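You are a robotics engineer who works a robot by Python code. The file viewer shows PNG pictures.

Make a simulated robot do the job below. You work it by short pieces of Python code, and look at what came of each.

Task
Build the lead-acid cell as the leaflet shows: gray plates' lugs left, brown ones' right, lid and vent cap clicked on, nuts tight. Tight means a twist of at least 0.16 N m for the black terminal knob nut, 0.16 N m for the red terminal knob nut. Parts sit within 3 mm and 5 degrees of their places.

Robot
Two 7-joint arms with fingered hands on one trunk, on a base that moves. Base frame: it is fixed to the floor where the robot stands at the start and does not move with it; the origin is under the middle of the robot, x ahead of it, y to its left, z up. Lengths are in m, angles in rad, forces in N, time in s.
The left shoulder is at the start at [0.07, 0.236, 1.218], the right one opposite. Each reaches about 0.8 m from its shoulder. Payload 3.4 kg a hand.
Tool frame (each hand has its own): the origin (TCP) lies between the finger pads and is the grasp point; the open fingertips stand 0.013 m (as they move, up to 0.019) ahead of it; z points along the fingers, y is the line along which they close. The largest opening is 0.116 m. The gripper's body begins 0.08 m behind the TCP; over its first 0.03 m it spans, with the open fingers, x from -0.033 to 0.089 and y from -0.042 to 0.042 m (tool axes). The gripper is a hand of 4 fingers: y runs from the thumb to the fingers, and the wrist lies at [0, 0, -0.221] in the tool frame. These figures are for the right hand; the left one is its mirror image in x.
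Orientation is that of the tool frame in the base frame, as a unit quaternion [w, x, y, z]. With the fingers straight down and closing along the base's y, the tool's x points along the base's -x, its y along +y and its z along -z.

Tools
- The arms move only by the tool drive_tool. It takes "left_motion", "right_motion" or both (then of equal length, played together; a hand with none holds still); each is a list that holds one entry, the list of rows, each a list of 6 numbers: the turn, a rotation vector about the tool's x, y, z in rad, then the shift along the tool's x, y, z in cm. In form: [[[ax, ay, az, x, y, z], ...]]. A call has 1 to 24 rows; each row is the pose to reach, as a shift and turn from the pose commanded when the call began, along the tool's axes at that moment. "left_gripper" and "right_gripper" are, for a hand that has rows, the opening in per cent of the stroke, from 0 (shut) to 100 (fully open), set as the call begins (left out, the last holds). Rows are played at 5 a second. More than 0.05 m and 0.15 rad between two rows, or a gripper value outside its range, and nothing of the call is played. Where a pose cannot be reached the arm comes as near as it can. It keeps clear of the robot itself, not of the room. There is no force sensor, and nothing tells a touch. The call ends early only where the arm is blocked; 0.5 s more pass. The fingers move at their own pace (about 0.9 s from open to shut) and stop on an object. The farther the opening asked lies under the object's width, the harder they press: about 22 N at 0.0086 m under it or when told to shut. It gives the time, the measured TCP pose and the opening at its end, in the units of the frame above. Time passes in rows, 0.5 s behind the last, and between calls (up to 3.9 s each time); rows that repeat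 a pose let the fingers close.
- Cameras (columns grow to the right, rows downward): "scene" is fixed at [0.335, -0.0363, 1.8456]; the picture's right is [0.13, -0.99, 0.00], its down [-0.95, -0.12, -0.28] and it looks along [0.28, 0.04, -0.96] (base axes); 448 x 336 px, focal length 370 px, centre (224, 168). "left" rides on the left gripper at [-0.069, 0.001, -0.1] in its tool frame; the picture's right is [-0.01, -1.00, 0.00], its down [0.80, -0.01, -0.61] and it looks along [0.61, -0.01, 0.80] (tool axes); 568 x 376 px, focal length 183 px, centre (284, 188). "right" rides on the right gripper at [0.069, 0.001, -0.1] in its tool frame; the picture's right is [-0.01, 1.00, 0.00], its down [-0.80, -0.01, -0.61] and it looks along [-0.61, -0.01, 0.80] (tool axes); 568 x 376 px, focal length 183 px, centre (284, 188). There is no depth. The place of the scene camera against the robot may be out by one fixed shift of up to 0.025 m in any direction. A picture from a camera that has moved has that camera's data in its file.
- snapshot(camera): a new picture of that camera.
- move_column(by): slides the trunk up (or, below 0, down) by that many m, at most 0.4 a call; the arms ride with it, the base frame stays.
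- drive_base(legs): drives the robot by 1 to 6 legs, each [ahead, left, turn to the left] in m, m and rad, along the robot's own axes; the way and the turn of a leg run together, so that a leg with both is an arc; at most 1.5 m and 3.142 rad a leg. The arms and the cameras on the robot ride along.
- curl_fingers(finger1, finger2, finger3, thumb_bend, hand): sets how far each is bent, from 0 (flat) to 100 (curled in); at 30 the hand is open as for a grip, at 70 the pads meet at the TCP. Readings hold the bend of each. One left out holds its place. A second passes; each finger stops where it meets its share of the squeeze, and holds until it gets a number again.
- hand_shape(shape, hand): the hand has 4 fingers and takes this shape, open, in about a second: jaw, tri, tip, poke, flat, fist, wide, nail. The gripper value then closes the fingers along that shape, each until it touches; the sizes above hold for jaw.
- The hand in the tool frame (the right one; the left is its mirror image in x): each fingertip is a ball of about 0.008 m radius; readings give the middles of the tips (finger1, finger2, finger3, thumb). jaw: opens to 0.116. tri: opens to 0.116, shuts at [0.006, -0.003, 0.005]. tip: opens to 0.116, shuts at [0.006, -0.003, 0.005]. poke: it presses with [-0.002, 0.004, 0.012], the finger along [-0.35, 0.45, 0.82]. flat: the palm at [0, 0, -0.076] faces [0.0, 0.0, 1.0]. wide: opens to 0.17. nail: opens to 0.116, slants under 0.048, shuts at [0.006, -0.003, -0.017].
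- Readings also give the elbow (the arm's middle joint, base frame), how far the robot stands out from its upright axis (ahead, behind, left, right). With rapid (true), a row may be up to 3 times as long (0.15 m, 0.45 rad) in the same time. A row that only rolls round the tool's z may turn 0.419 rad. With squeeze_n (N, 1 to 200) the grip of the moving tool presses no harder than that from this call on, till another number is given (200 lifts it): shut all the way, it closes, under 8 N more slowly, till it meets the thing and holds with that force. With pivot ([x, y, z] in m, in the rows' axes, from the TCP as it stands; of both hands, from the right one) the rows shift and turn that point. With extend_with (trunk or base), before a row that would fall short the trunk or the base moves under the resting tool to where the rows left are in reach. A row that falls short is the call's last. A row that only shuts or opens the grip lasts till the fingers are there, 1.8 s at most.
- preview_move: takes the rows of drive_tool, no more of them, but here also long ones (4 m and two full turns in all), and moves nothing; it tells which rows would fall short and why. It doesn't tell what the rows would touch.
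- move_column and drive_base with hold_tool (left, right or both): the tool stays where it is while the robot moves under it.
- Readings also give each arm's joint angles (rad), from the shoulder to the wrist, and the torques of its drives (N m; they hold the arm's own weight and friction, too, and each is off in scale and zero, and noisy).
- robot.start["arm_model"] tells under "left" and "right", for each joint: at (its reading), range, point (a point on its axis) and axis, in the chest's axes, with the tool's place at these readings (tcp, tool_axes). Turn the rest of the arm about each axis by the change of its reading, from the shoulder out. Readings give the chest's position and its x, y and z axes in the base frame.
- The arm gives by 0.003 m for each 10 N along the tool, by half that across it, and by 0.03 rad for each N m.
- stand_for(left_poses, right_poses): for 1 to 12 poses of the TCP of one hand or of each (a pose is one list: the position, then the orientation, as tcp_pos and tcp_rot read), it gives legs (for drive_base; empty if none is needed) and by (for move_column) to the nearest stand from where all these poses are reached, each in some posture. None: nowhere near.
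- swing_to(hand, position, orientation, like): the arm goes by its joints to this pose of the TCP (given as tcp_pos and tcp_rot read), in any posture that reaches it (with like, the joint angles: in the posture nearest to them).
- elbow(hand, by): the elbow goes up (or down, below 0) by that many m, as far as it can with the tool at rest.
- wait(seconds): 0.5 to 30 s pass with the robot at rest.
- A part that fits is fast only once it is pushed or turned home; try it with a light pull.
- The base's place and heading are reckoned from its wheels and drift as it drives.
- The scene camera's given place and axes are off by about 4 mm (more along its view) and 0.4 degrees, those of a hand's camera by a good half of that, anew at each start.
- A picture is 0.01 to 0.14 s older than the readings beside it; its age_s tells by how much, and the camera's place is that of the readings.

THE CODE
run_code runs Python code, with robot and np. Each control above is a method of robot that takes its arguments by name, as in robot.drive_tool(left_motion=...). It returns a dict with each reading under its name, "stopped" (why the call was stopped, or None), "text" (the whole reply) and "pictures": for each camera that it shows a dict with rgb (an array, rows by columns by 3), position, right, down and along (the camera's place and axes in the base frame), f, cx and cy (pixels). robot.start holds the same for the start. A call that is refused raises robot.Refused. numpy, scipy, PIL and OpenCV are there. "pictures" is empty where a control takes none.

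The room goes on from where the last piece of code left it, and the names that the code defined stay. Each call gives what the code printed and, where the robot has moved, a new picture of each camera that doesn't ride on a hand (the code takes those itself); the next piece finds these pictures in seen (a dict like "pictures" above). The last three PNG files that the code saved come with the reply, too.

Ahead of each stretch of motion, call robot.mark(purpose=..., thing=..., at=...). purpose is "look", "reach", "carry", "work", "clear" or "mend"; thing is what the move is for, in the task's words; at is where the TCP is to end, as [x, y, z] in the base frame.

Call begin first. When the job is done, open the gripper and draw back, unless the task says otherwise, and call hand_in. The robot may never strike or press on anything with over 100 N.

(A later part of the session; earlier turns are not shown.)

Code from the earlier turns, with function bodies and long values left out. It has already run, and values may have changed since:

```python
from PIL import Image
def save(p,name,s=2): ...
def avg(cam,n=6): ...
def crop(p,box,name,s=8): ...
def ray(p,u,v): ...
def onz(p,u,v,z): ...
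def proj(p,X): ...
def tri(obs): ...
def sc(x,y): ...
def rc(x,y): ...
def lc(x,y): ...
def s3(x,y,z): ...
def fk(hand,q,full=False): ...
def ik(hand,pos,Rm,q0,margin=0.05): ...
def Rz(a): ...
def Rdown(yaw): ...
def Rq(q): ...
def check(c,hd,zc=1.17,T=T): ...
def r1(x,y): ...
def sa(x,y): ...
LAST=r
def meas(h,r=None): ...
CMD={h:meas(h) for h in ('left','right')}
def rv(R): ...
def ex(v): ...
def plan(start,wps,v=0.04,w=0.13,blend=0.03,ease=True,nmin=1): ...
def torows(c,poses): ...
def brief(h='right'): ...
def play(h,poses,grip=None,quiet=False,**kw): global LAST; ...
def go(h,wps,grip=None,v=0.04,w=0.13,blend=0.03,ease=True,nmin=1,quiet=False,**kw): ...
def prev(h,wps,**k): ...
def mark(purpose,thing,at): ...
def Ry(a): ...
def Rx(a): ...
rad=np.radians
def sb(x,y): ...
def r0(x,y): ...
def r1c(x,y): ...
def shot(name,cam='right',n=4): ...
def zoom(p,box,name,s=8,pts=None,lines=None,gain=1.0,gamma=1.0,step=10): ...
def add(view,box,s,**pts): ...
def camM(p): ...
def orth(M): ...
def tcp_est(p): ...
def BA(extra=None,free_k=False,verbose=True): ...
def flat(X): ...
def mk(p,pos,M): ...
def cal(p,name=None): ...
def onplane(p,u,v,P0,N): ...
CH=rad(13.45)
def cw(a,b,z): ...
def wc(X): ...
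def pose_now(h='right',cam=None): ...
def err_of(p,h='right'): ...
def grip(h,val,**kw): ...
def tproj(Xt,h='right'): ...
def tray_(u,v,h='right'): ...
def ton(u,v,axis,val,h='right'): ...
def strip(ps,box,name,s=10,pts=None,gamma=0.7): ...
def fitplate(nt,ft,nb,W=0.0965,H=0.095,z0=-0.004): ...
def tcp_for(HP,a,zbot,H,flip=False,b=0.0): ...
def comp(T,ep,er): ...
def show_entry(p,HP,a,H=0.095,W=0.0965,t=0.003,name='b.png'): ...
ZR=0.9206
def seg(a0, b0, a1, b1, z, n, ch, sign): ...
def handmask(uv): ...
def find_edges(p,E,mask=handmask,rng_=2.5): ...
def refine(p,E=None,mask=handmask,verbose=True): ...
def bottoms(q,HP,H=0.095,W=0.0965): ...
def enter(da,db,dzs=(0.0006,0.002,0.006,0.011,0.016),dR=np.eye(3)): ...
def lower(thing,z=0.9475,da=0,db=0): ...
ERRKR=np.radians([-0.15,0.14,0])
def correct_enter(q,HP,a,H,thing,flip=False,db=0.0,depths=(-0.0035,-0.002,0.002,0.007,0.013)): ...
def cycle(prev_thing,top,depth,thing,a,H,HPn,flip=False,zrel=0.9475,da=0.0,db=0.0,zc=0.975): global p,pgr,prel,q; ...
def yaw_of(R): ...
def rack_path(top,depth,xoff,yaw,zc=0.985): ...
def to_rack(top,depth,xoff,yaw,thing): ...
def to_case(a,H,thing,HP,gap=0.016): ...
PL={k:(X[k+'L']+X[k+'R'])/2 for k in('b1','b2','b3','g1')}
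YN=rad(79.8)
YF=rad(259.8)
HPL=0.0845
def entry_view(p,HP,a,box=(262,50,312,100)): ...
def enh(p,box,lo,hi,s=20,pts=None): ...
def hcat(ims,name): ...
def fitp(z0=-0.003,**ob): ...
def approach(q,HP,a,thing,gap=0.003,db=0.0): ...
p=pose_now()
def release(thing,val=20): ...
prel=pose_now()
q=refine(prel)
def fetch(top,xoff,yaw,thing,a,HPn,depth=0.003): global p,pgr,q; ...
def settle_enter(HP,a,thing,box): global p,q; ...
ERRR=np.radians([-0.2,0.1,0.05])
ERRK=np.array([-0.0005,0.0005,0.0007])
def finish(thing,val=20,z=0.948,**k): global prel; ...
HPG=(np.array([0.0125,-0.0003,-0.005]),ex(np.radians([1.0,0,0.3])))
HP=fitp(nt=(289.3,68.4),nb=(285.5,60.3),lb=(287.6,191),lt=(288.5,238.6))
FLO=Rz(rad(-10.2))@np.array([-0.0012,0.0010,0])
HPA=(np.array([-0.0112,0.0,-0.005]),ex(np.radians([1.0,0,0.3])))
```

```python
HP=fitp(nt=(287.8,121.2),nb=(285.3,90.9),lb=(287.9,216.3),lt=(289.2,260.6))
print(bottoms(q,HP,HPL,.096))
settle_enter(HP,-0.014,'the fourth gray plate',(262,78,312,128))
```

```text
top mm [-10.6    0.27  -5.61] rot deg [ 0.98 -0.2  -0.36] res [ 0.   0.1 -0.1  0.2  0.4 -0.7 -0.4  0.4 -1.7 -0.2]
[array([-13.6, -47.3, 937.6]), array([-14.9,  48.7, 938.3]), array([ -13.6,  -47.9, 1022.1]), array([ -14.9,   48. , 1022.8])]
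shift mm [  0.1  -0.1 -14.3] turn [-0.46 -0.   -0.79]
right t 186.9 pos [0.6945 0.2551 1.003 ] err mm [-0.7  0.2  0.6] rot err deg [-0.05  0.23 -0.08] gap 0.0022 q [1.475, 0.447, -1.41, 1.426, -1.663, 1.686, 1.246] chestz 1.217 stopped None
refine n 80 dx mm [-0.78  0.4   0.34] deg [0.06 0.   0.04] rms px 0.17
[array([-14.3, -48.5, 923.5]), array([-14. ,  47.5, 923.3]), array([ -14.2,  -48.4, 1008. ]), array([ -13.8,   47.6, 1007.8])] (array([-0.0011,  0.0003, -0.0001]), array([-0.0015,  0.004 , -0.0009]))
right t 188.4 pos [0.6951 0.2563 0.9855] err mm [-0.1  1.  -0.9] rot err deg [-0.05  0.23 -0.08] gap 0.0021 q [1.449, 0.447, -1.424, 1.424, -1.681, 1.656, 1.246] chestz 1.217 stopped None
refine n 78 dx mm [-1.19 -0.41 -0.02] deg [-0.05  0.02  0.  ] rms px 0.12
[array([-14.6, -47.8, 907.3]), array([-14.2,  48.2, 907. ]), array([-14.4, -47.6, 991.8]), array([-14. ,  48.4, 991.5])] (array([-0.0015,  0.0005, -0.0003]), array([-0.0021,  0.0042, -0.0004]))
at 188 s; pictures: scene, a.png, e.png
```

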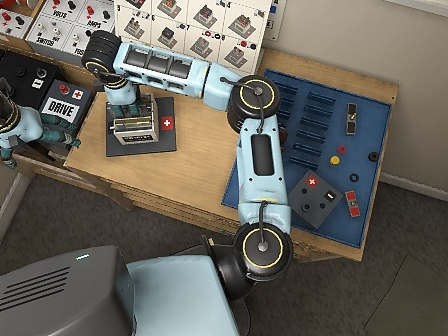

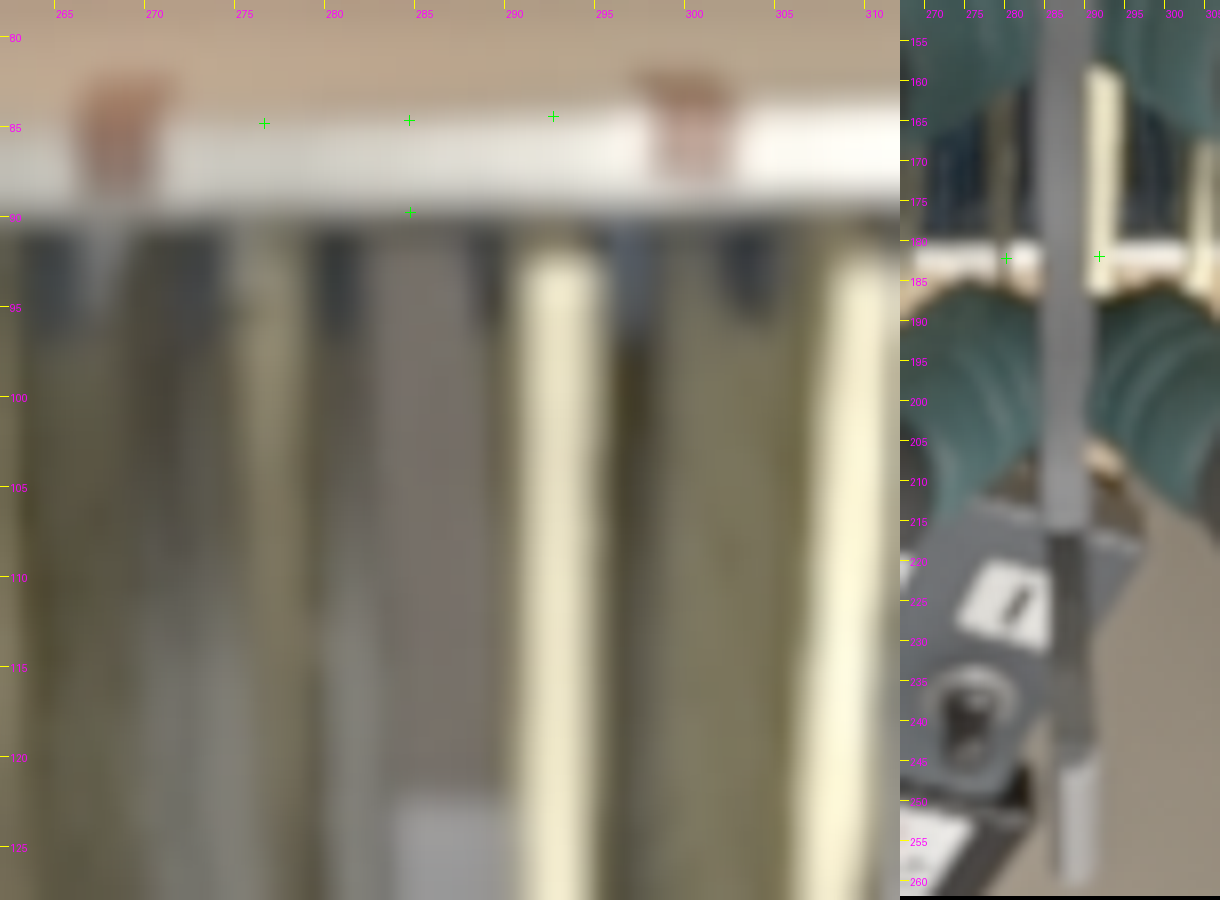

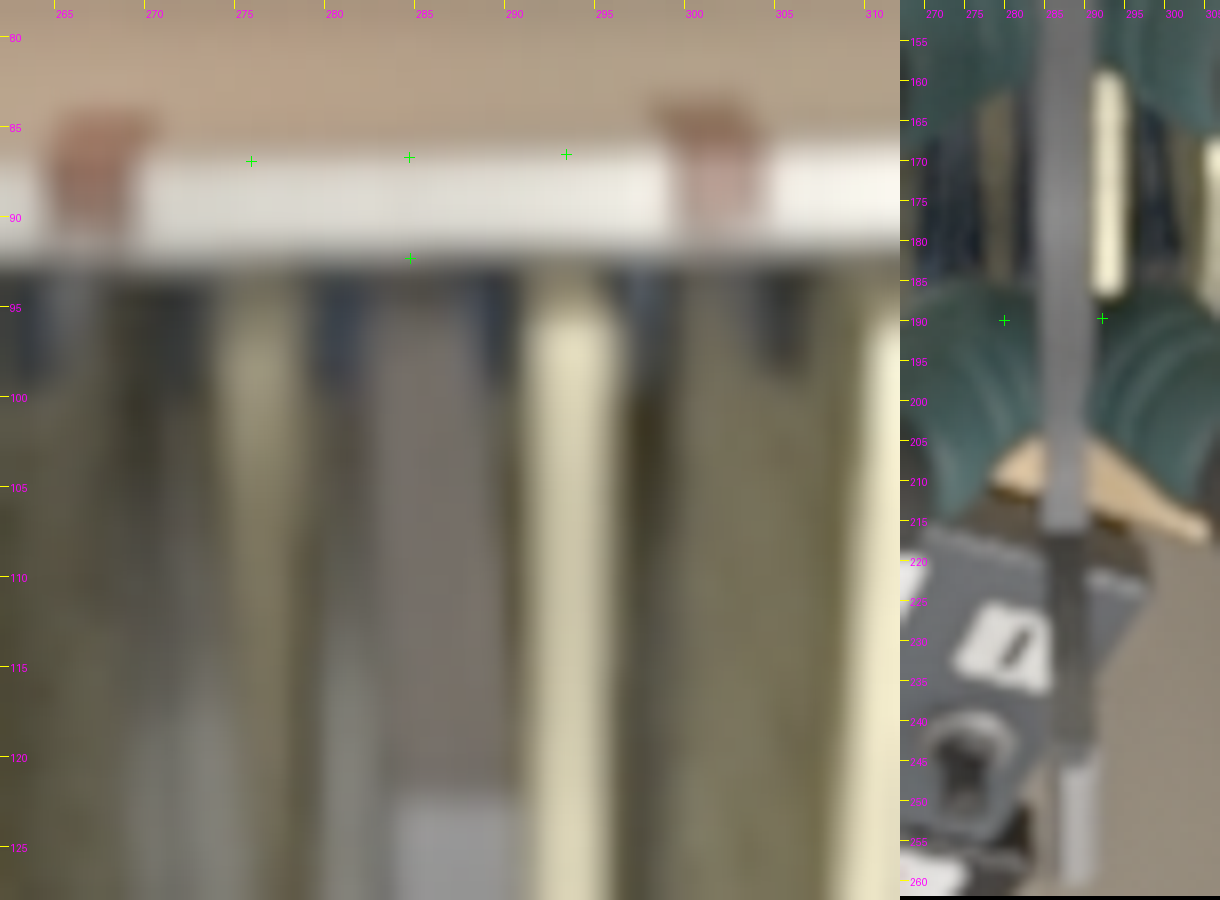

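```python
finish('the fourth gray plate',da=0.0002)
ERRC=np.array([-0.0012,0.0003,-0.0003])
fetch(PL['b3'],-0.012,YN,'the first brown plate',0.028,HPA)
hcat([Image.open('r.png'),Image.open('a.png').resize((852,564))],'a.png')
entry_view(q,HPA,0.028,(262,78,312,128))
```

```text
right t 189.7 pos [0.6947 0.2545 0.9489] err mm [-0.7 -0.9  0.9] rot err deg [-0.05  0.23 -0.08] gap 0.0021 q [1.391, 0.447, -1.457, 1.41, -1.724, 1.59, 1.234] chestz 1.217 stopped None
right t 195.7 pos [ 0.7147 -0.1166  0.909 ] err mm [-1.6 -1.2  1.9] rot err deg [ 0.01  0.13 -0.03] gap 0.0238 q [1.14, 1.649, -1.435, 2.005, -1.669, 1.288, 1.058] chestz 1.2184 stopped None
grasp off mm [-0.6 -1.   0.6]
right t 201.9 pos [0.7338 0.2664 1.0167] err mm [-2.3  2.   0.3] rot err deg [-0.1   0.25 -0.21] gap 0.0 q [1.489, 0.37, -1.37, 1.194, -1.688, 1.705, 1.079] chestz 1.2212 stopped None
refine n 83 dx mm [-0.67 -0.43 -0.24] deg [-0.04 -0.04  0.08] rms px 0.18
[array([ 26.9, -47.6, 936.7]), array([ 27.1,  48.4, 936.9]), array([  27. ,  -47.8, 1021.2]), array([  27.3,   48.2, 1021.4])] (array([-0.0021,  0.0003, -0.0001]), array([-0.0019,  0.0043, -0.002 ]))
at 202 s; pictures: scene, b.png, a.png, e.png
```

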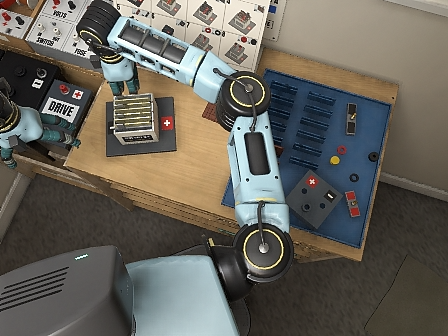

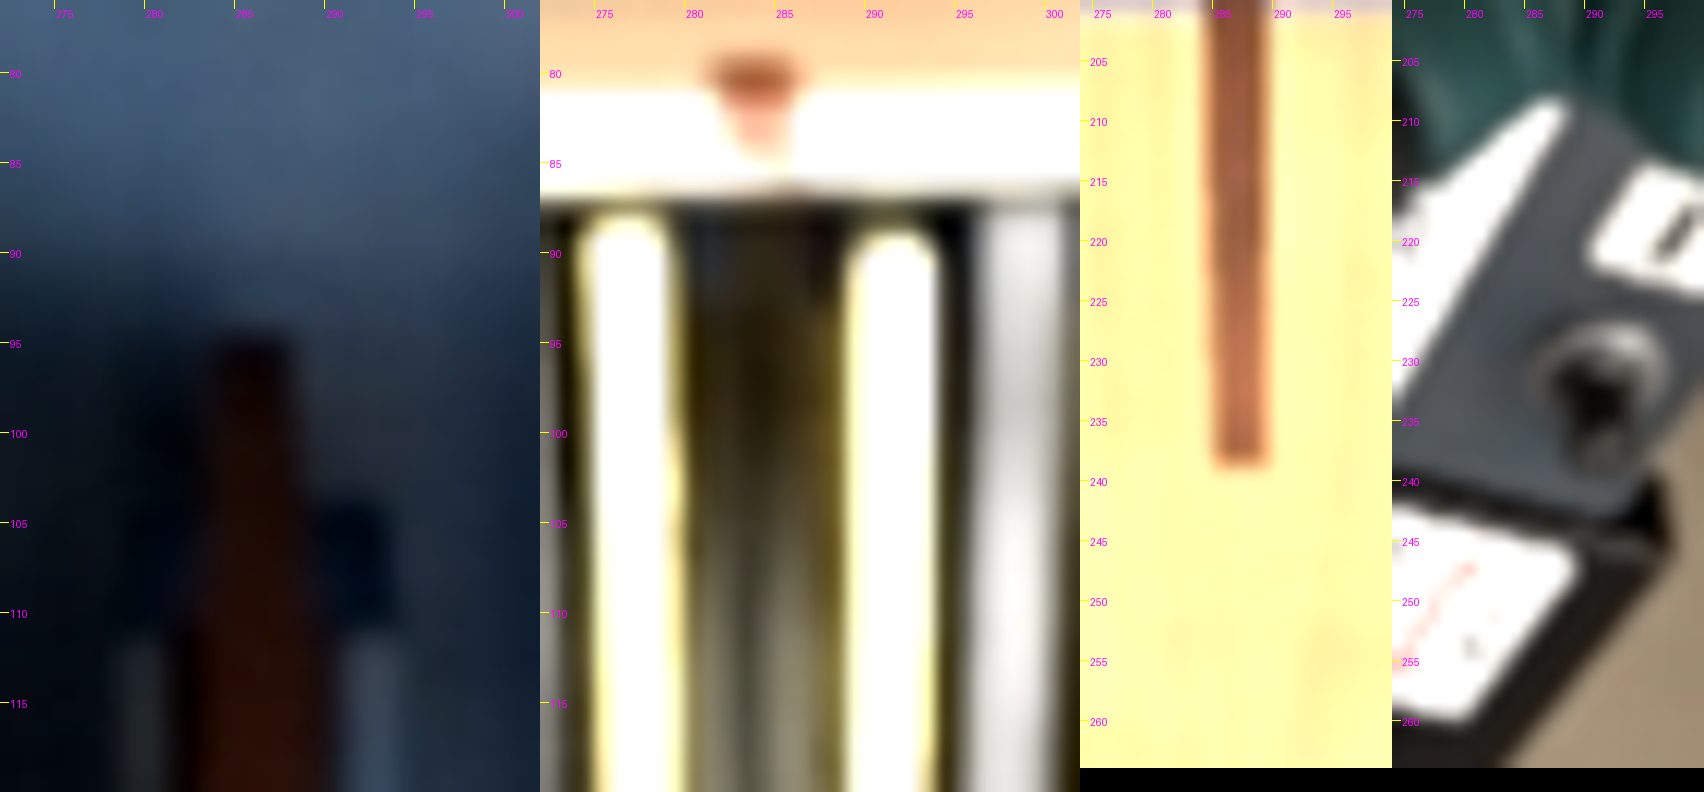

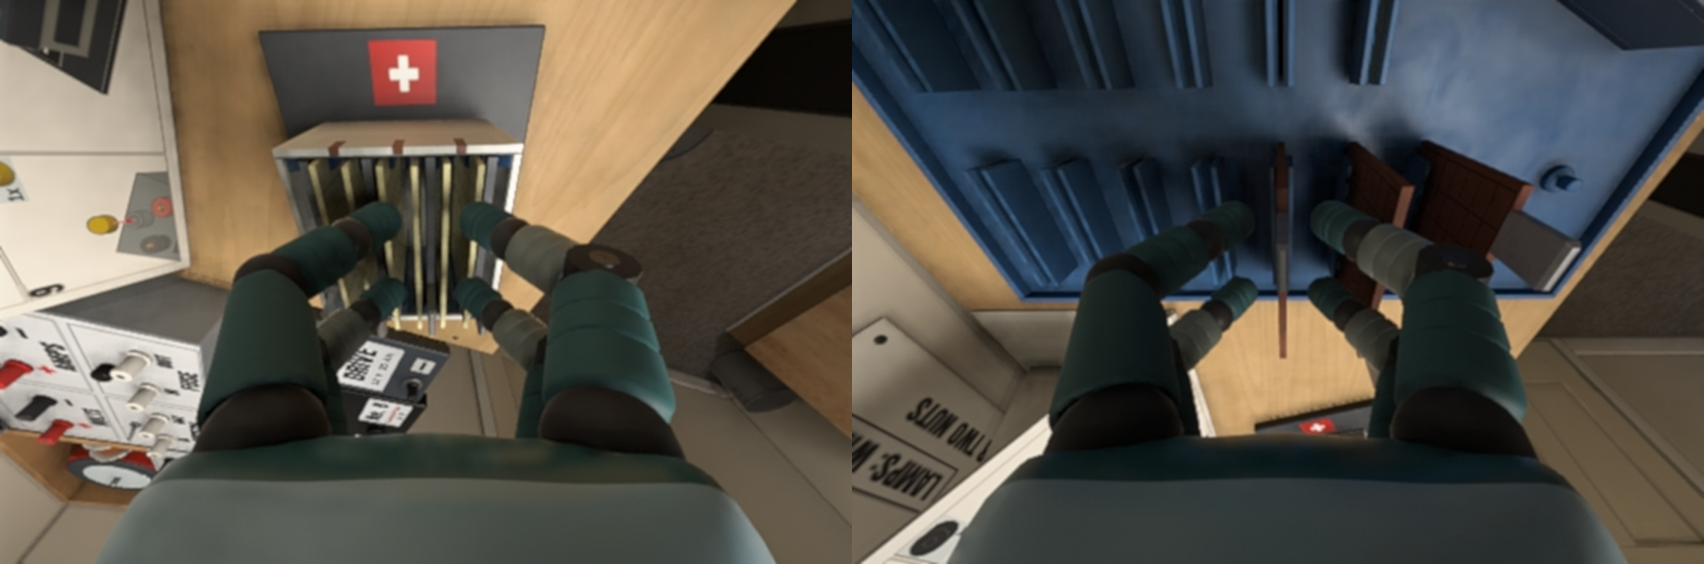

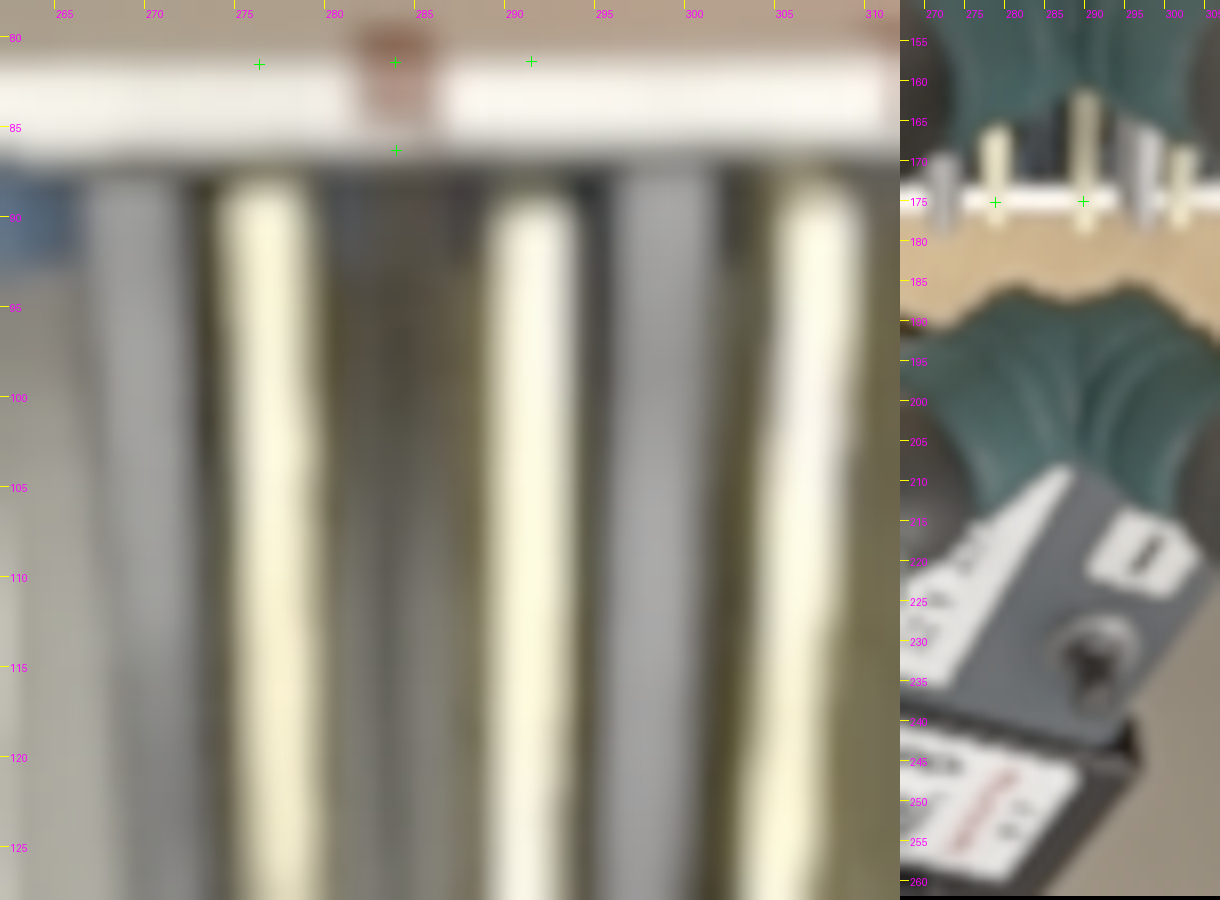

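```python
print(LAST['right_fingertips'])
S=cal(shot('tmpS','scene',4));zoom(S,(160,60,320,200),'a.png',8)
Lp=cal(shot('tmpL','left',4));save(Lp,'b.png',2.5)
save(p,'c.png',2.5)
```

```text
[[0.0187, 0.0045, 0.0032], [-0.0182, 0.0051, 0.0031], [-0.0187, -0.0021, 0.0014], [0.0195, -0.0028, 0.0017]]
at 202 s; pictures: a.png, b.png, c.png
```

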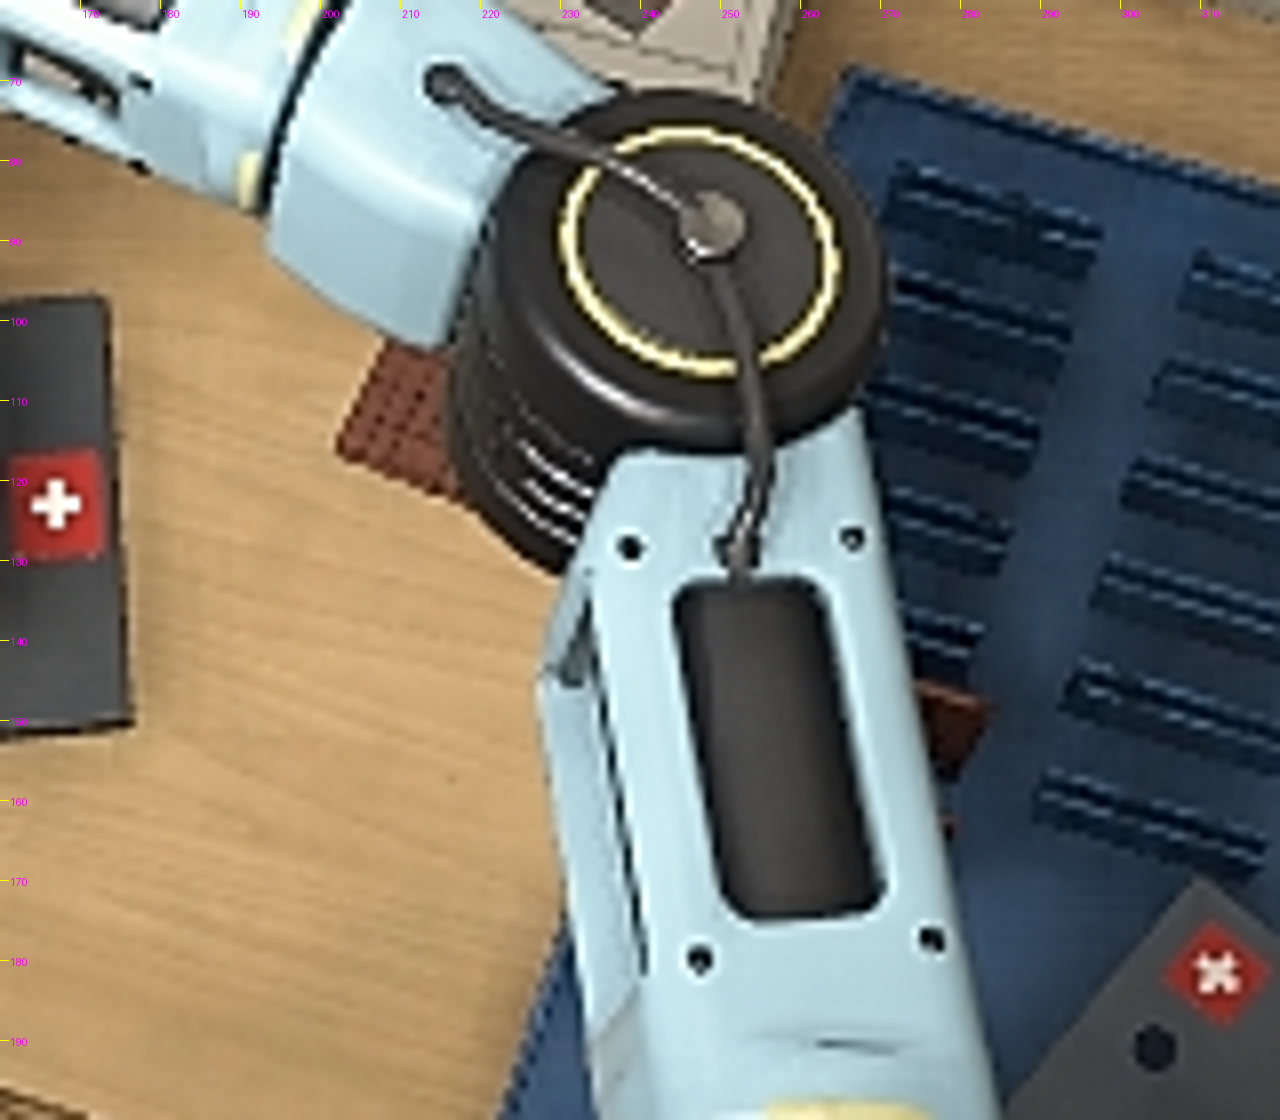

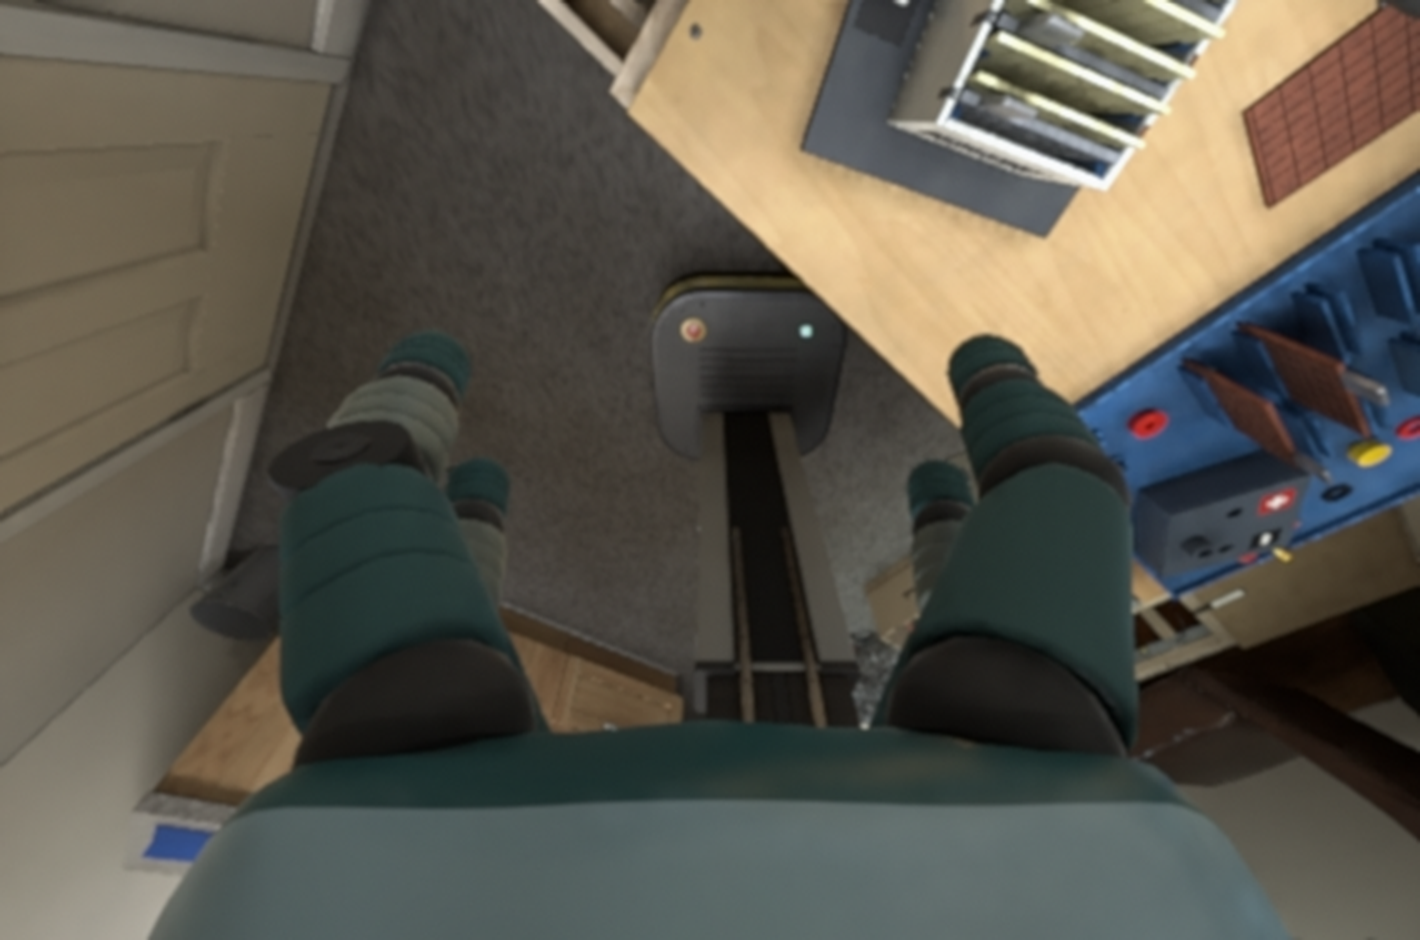

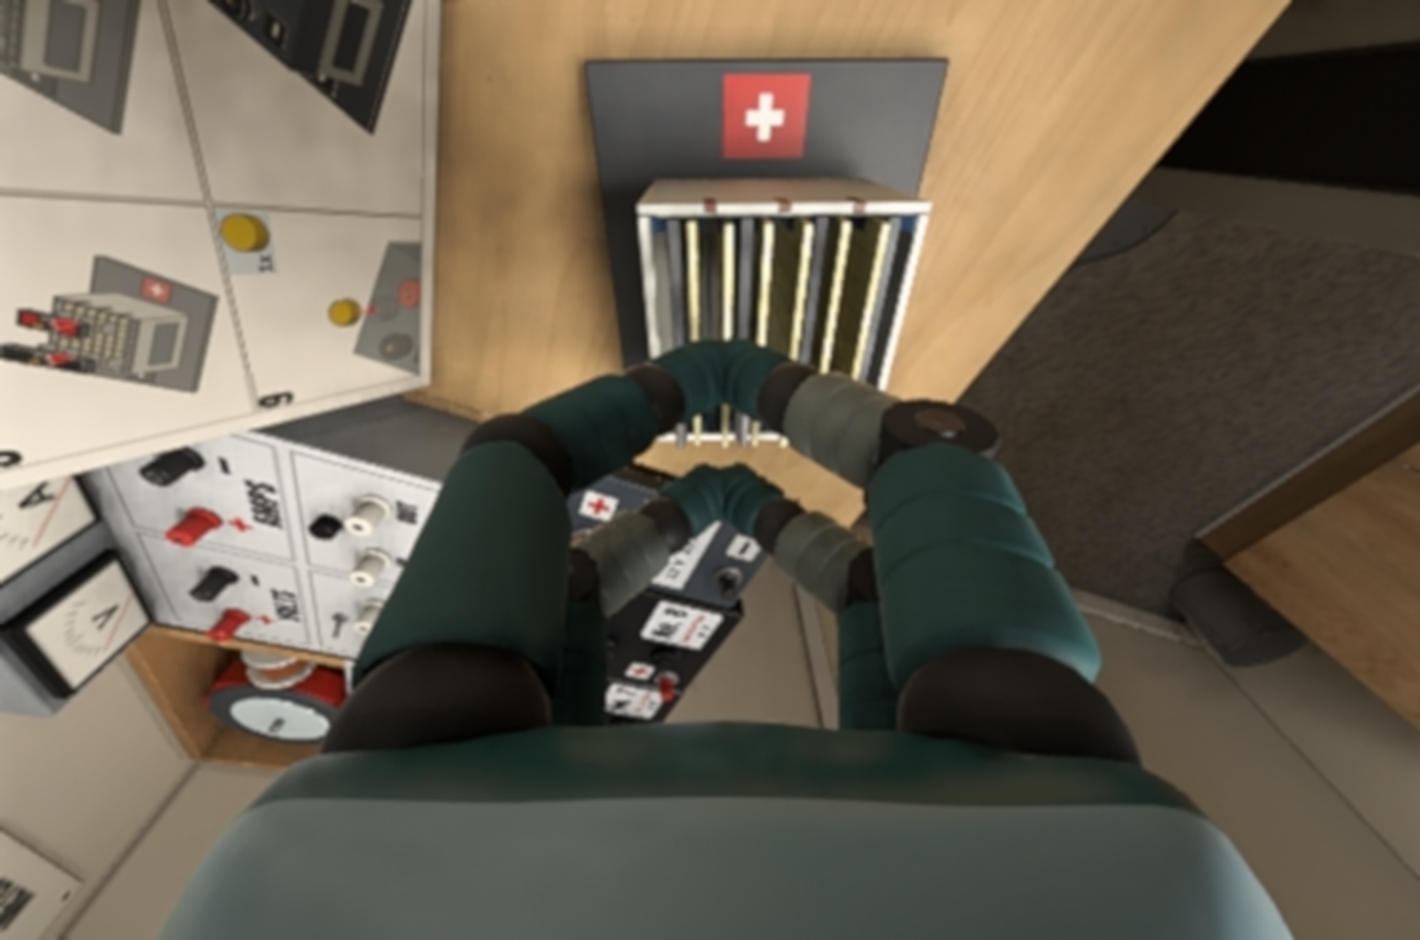

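```python
def rack_path(top,depth,xoff,yaw,zc=0.985):
    Rg=Rdown(yaw);g=top+[0,0,-depth]-Rg[:,0]*xoff;G=comp((g,Rg),ERRK,ERRKR)
    p0,R0_=CMD['right'];y0=yaw_of(R0_)
    a=np.r_[p0[:2],max(zc,p0[2])];b=np.r_[G[0][:2],zc]
    wps=([(a,R0_,0.02)] if p0[2]<zc else [])+[(a+(b-a)*s+[0,0,0.008*np.sin(np.pi*s)],Rdown(y0+(yaw-y0)*s)) for s in(.33,.66)]+[(b,G[1]),(G[0],G[1],0.014)]
    return g,wps
g,wps=rack_path(PL['b1'],0.007,-0.012,YN);mark('reach','the next brown plate',g)
go('right',wps,v=0.045,w=0.145,blend=0.016,grip=20)
pgr=pose_now();print(pgr['te'][0]-g);save(pgr,'a.png',2.5)
S=cal(shot('S5','scene',6));zoom(S,(185,70,265,140),'b.png',14,step=5)
```

```text
right t 206.3 pos [ 0.6303 -0.1018  0.9054] err mm [-1.5 -1.4  2.2] rot err deg [ 0.01  0.13 -0.1 ] gap 0.0239 q [1.134, 1.798, -1.525, 2.339, -1.773, 1.23, 1.264] chestz 1.2181 stopped None
[-0.0007 -0.0013  0.001 ]
at 206 s; pictures: scene, a.png, b.png
```

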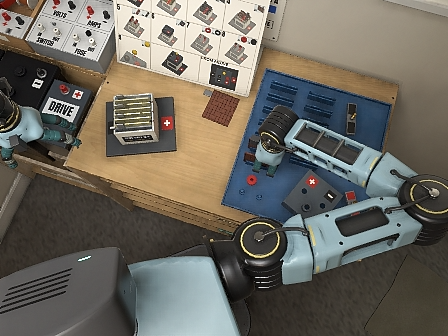

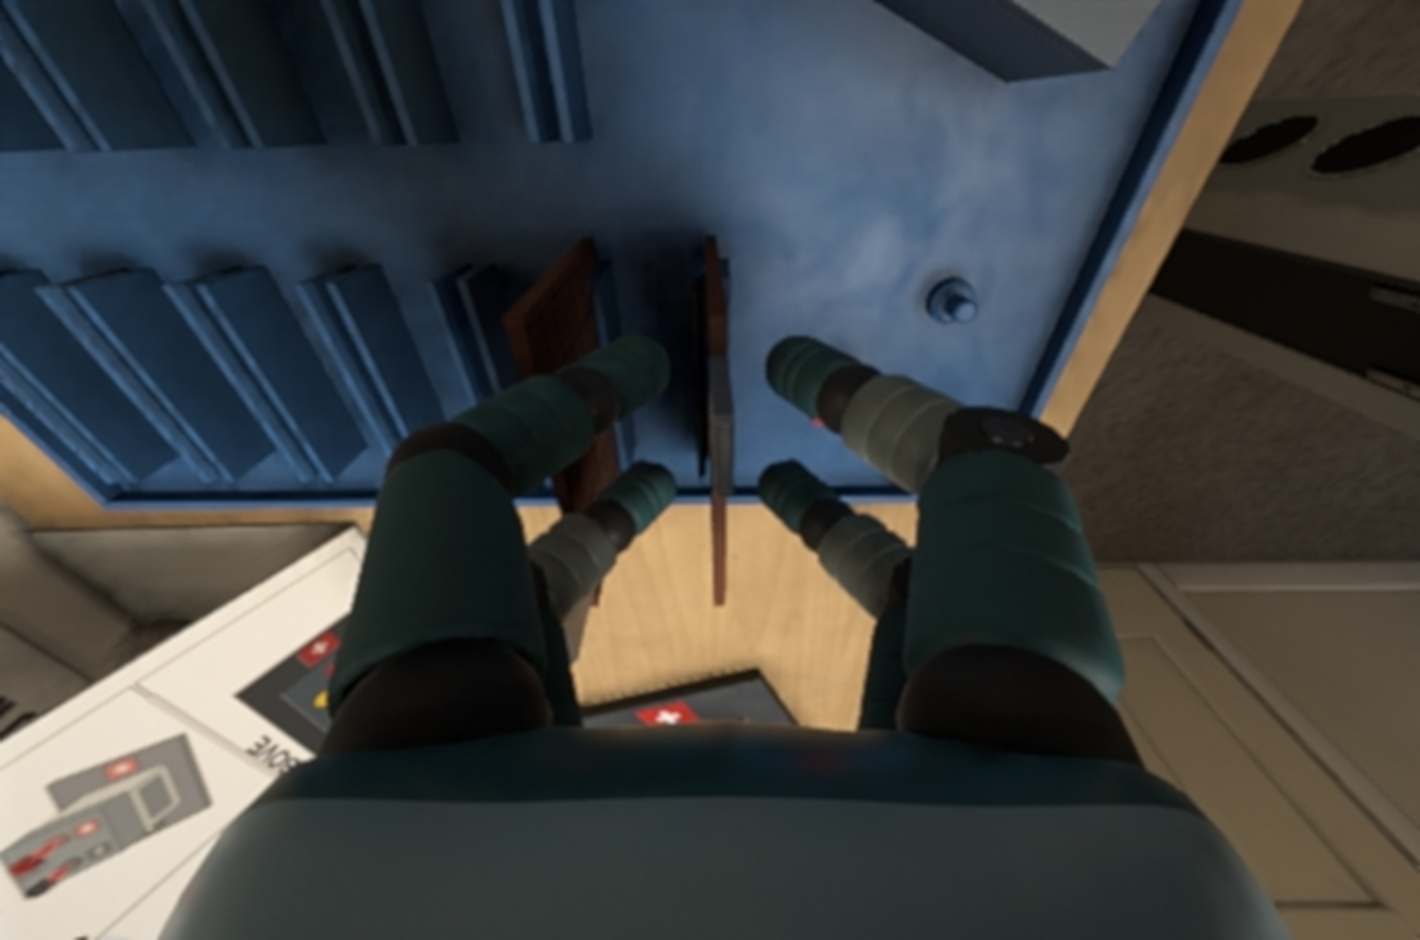

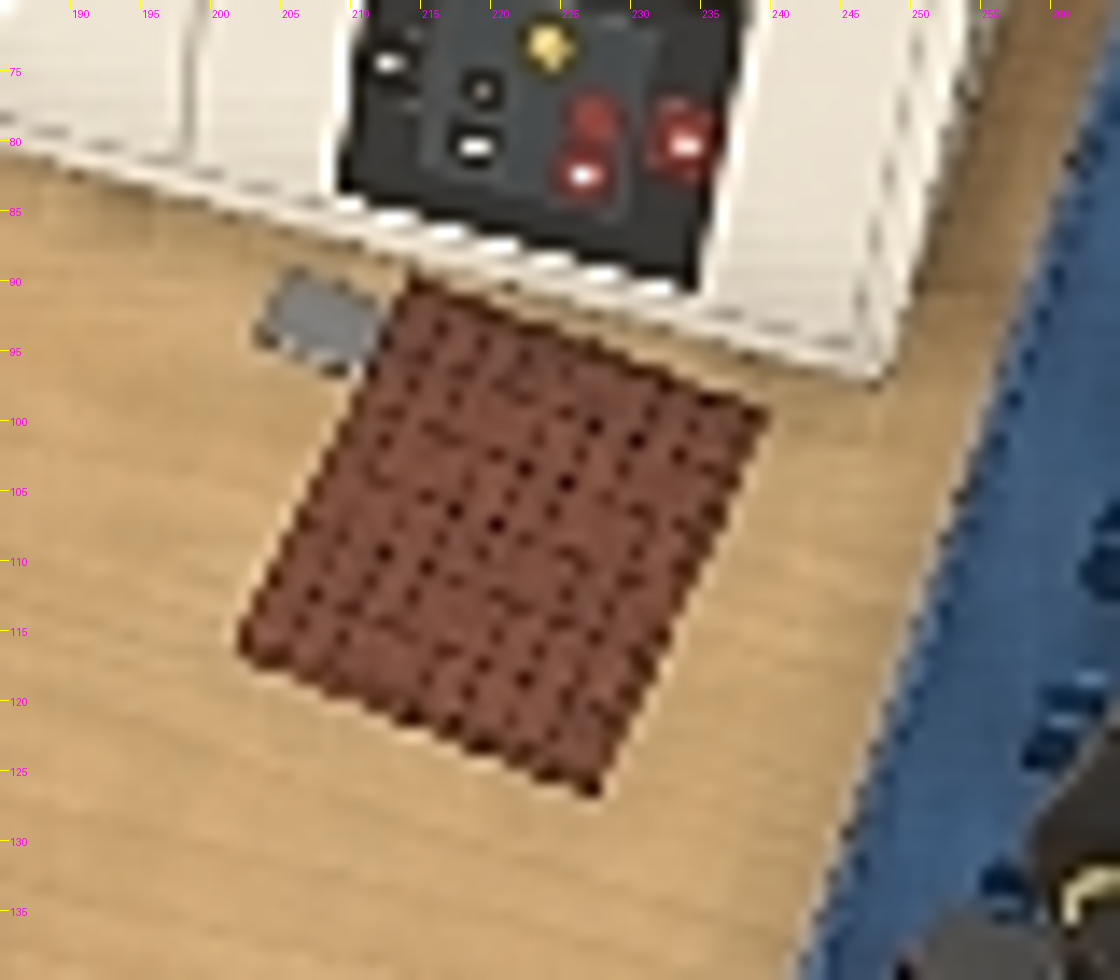

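```python
mark('work','grip the brown plate',CMD['right'][0])
grip('right',0);print(LAST['right_fingertips'],LAST['right_bend'])
pa=pose_now()
up=CMD['right'][0]+[0,0,0.014]
mark('carry','the brown plate',up)
go('right',[(up,CMD['right'][1])],v=0.008);print(LAST['right_fingertips'],LAST['right_bend'])
pb=pose_now()
hcat([enh(x,(255,85,320,255),0,200,5.5) for x in(pgr,pa,pb)],'a.png')
```

```text
right t 208.0 pos [ 0.6304 -0.0985  0.9034] err mm [-1.4  1.9  0.2] rot err deg [ 0.03  0.29 -0.1 ] gap 0.0015 q [1.134, 1.796, -1.525, 2.342, -1.775, 1.23, 1.267] chestz 1.2181 stopped None
[[0.0191, 0.0045, 0.004], [-0.0184, 0.006, 0.0037], [-0.019, -0.0074, 0.004], [0.019, -0.0077, 0.0036]] [71.0, 71.0, 70.0, 69.0]
right t 209.2 pos [ 0.6296 -0.1017  0.9196] err mm [-2.2 -1.3  2.4] rot err deg [-0.15  0.14 -0.1 ] gap 0.0016 q [1.15, 1.819, -1.492, 2.356, -1.738, 1.267, 1.255] chestz 1.2181 stopped None
[[0.0191, 0.0045, 0.004], [-0.0184, 0.006, 0.0037], [-0.019, -0.0074, 0.004], [0.019, -0.0077, 0.0036]] [71.0, 71.0, 70.0, 69.0]
at 209 s; pictures: scene, a.png
```

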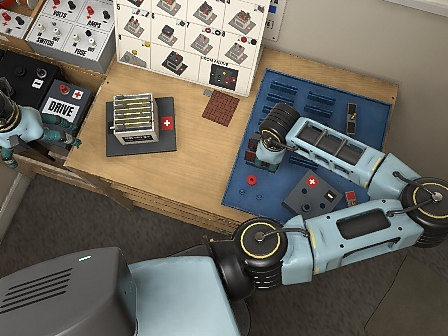

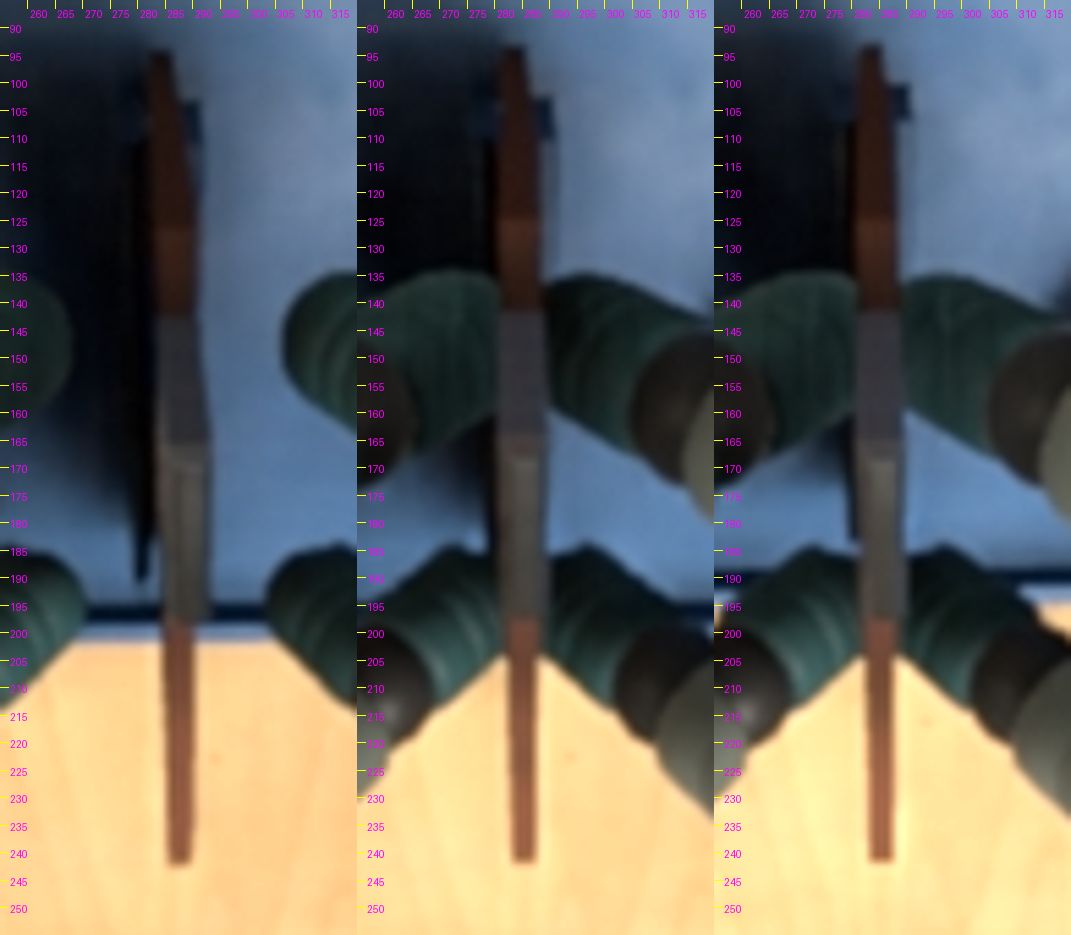

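```python
HPB=fitp(z0=-0.0065,nt=(284.8,124.8),nb=(283.4,93.2),ft=(285.4,241.8))
def to_case(a,H,thing,HP,gap=0.016,v=0.035):
    p0,R0_=CMD['right']
    T=comp(tcp_for(HP,a,ZR+gap,H),ERRC,ERRR)
    zc=0.966+H+HP[0][2]
    A=np.r_[p0[:2],zc];B=np.r_[T[0][:2],zc]
    mark('carry',thing,T[0])
    y0=yaw_of(R0_);y1=CH+np.pi/2
    wps=[(p0+[0,0,0.02],R0_,0.016),(A,R0_,0.03)]+[(A+(B-A)*s+[0,0,0.004*np.sin(np.pi*s)],Rdown(y0+(y1-y0)*s)) for s in(.33,.66)]+[(B,T[1]),(T[0],T[1],0.009)]
    return go('right',wps,v=v,w=0.13,blend=0.013)
HPn=(HPB[0],ex(np.radians([0.8,0,0])))
to_case(0.028,HPL,'the brown plate',HPn);print(LAST['right_fingertips'])
p=cal(shot('tmp','right',8));q=refine(p);print(bottoms(q,HPn,HPL,.096),err_of(q))
entry_view(q,HPn,0.028,(262,80,312,130))
```

```text
top mm [-12.2   -1.58  -6.17] rot deg [ 1.04 -0.2   0.02] res [-0.   0.  -0.  -0.1  0.   0.   0.2 -0.2]
right t 214.8 pos [0.7344 0.2628 1.0148] err mm [-0.3 -0.3 -0.5] rot err deg [-0.04  0.22 -0.33] gap 0.0017 q [1.477, 0.375, -1.347, 1.21, -1.709, 1.719, 1.091] chestz 1.2171 stopped None
[[0.0191, 0.0045, 0.004], [-0.0184, 0.006, 0.0037], [-0.019, -0.0074, 0.004], [0.019, -0.0077, 0.0036]]
refine n 84 dx mm [-1.52  0.25 -0.45] deg [-0.07  0.01  0.05] rms px 0.17
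[array([ 27.9, -47.9, 936.2]), array([ 28.4,  48.1, 936.4]), array([  28. ,  -48.1, 1020.7]), array([  28.5,   47.9, 1020.9])] (array([-0.001 ,  0.0003, -0.0007]), array([-0.002 ,  0.0037, -0.0047]))
at 215 s; pictures: scene, e.png
```

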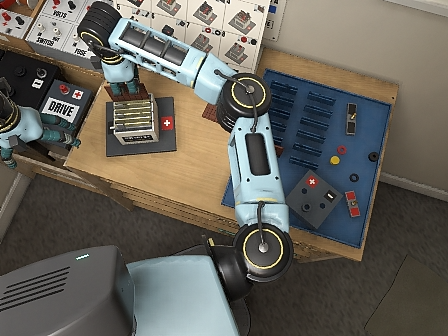

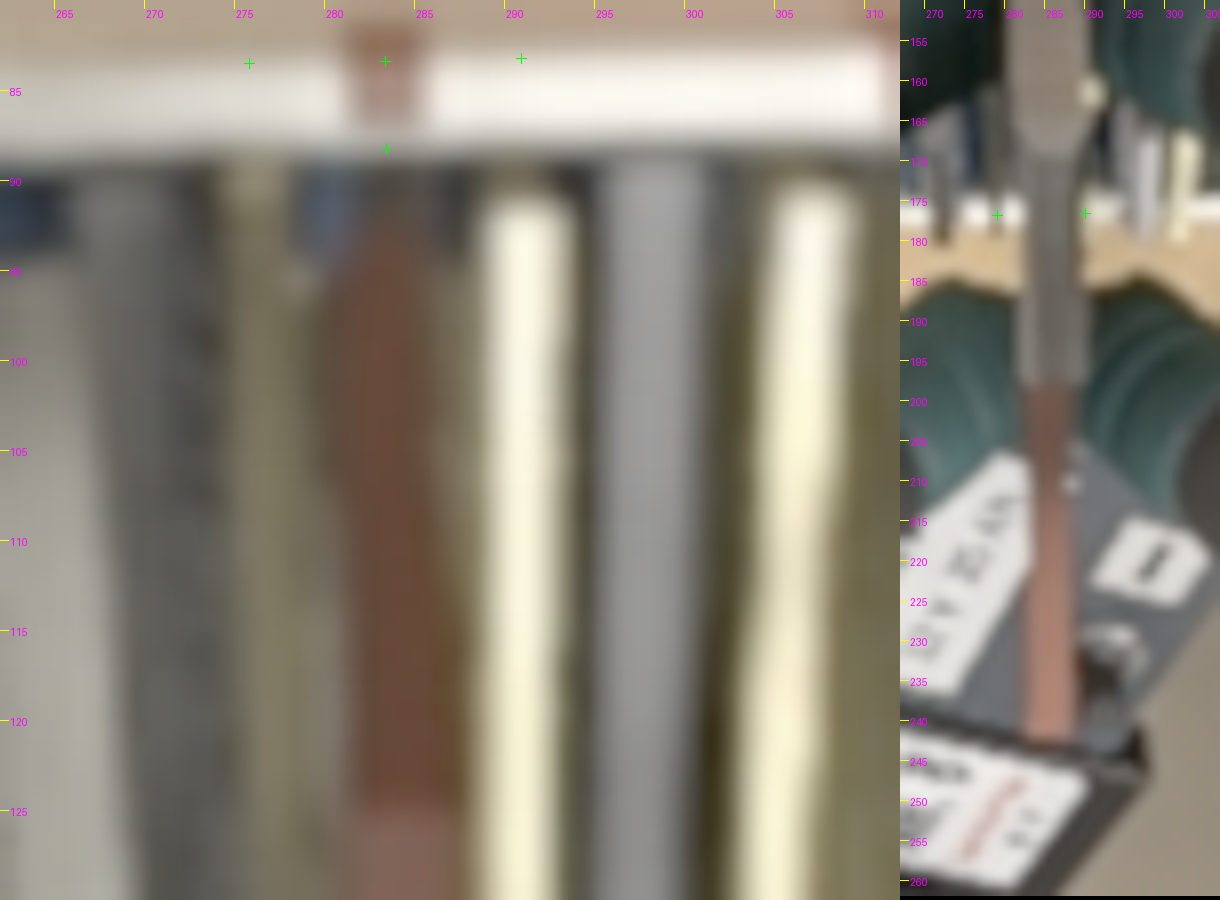

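```python
HP=fitp(z0=-0.0065,nt=(285.3,125),nb=(283.3,92.4),ft=(285.7,242.3))
print(bottoms(q,HP,HPL,.096))
settle_enter(HP,0.028,'the brown plate',(262,80,312,130))
```

```text
top mm [-11.91  -1.33  -7.1 ] rot deg [1.26 0.11 0.02] res [ 0.  -0.   0.   0.1 -0.  -0.1 -0.4  0.1]
[array([ 28.3, -48.4, 937.2]), array([ 28.8,  47.6, 937.2]), array([  27.7,  -48.3, 1021.7]), array([  28.3,   47.7, 1021.7])]
shift mm [  0.    0.3 -13.6] turn [0.   0.37 0.34]
right t 216.0 pos [0.7348 0.2637 1.001 ] err mm [ 0.1  0.3 -0.7] rot err deg [-0.13 -0.01 -0.09] gap 0.0017 q [1.457, 0.374, -1.358, 1.206, -1.719, 1.696, 1.08] chestz 1.2171 stopped None
refine n 81 dx mm [-1.08  0.64 -0.27] deg [-0.02  0.02  0.02] rms px 0.15
[array([ 29. , -48.1, 923.9]), array([ 28.7,  47.9, 923.8]), array([  28.6,  -48. , 1008.4]), array([  28.3,   48. , 1008.3])] (array([-0.0005,  0.0004, -0.0004]), array([-0.0019, -0.0009, -0.0019]))
right t 217.3 pos [0.7335 0.2635 0.9853] err mm [-0.5  0.2 -0.4] rot err deg [-0.2  -0.1  -0.09] gap 0.0017 q [1.431, 0.377, -1.37, 1.21, -1.733, 1.669, 1.08] chestz 1.2171 stopped None
refine n 80 dx mm [-1.16  0.39 -0.48] deg [-0.   -0.   -0.01] rms px 0.13
[array([ 28.2, -48.2, 907.5]), array([ 28. ,  47.8, 907.3]), array([ 27.8, -48. , 992. ]), array([ 27.6,  48. , 991.8])] (array([-0.0006,  0.0003, -0.0008]), array([-0.0029, -0.0016, -0.0024]))
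at 217 s; pictures: scene, a.png, e.png
```

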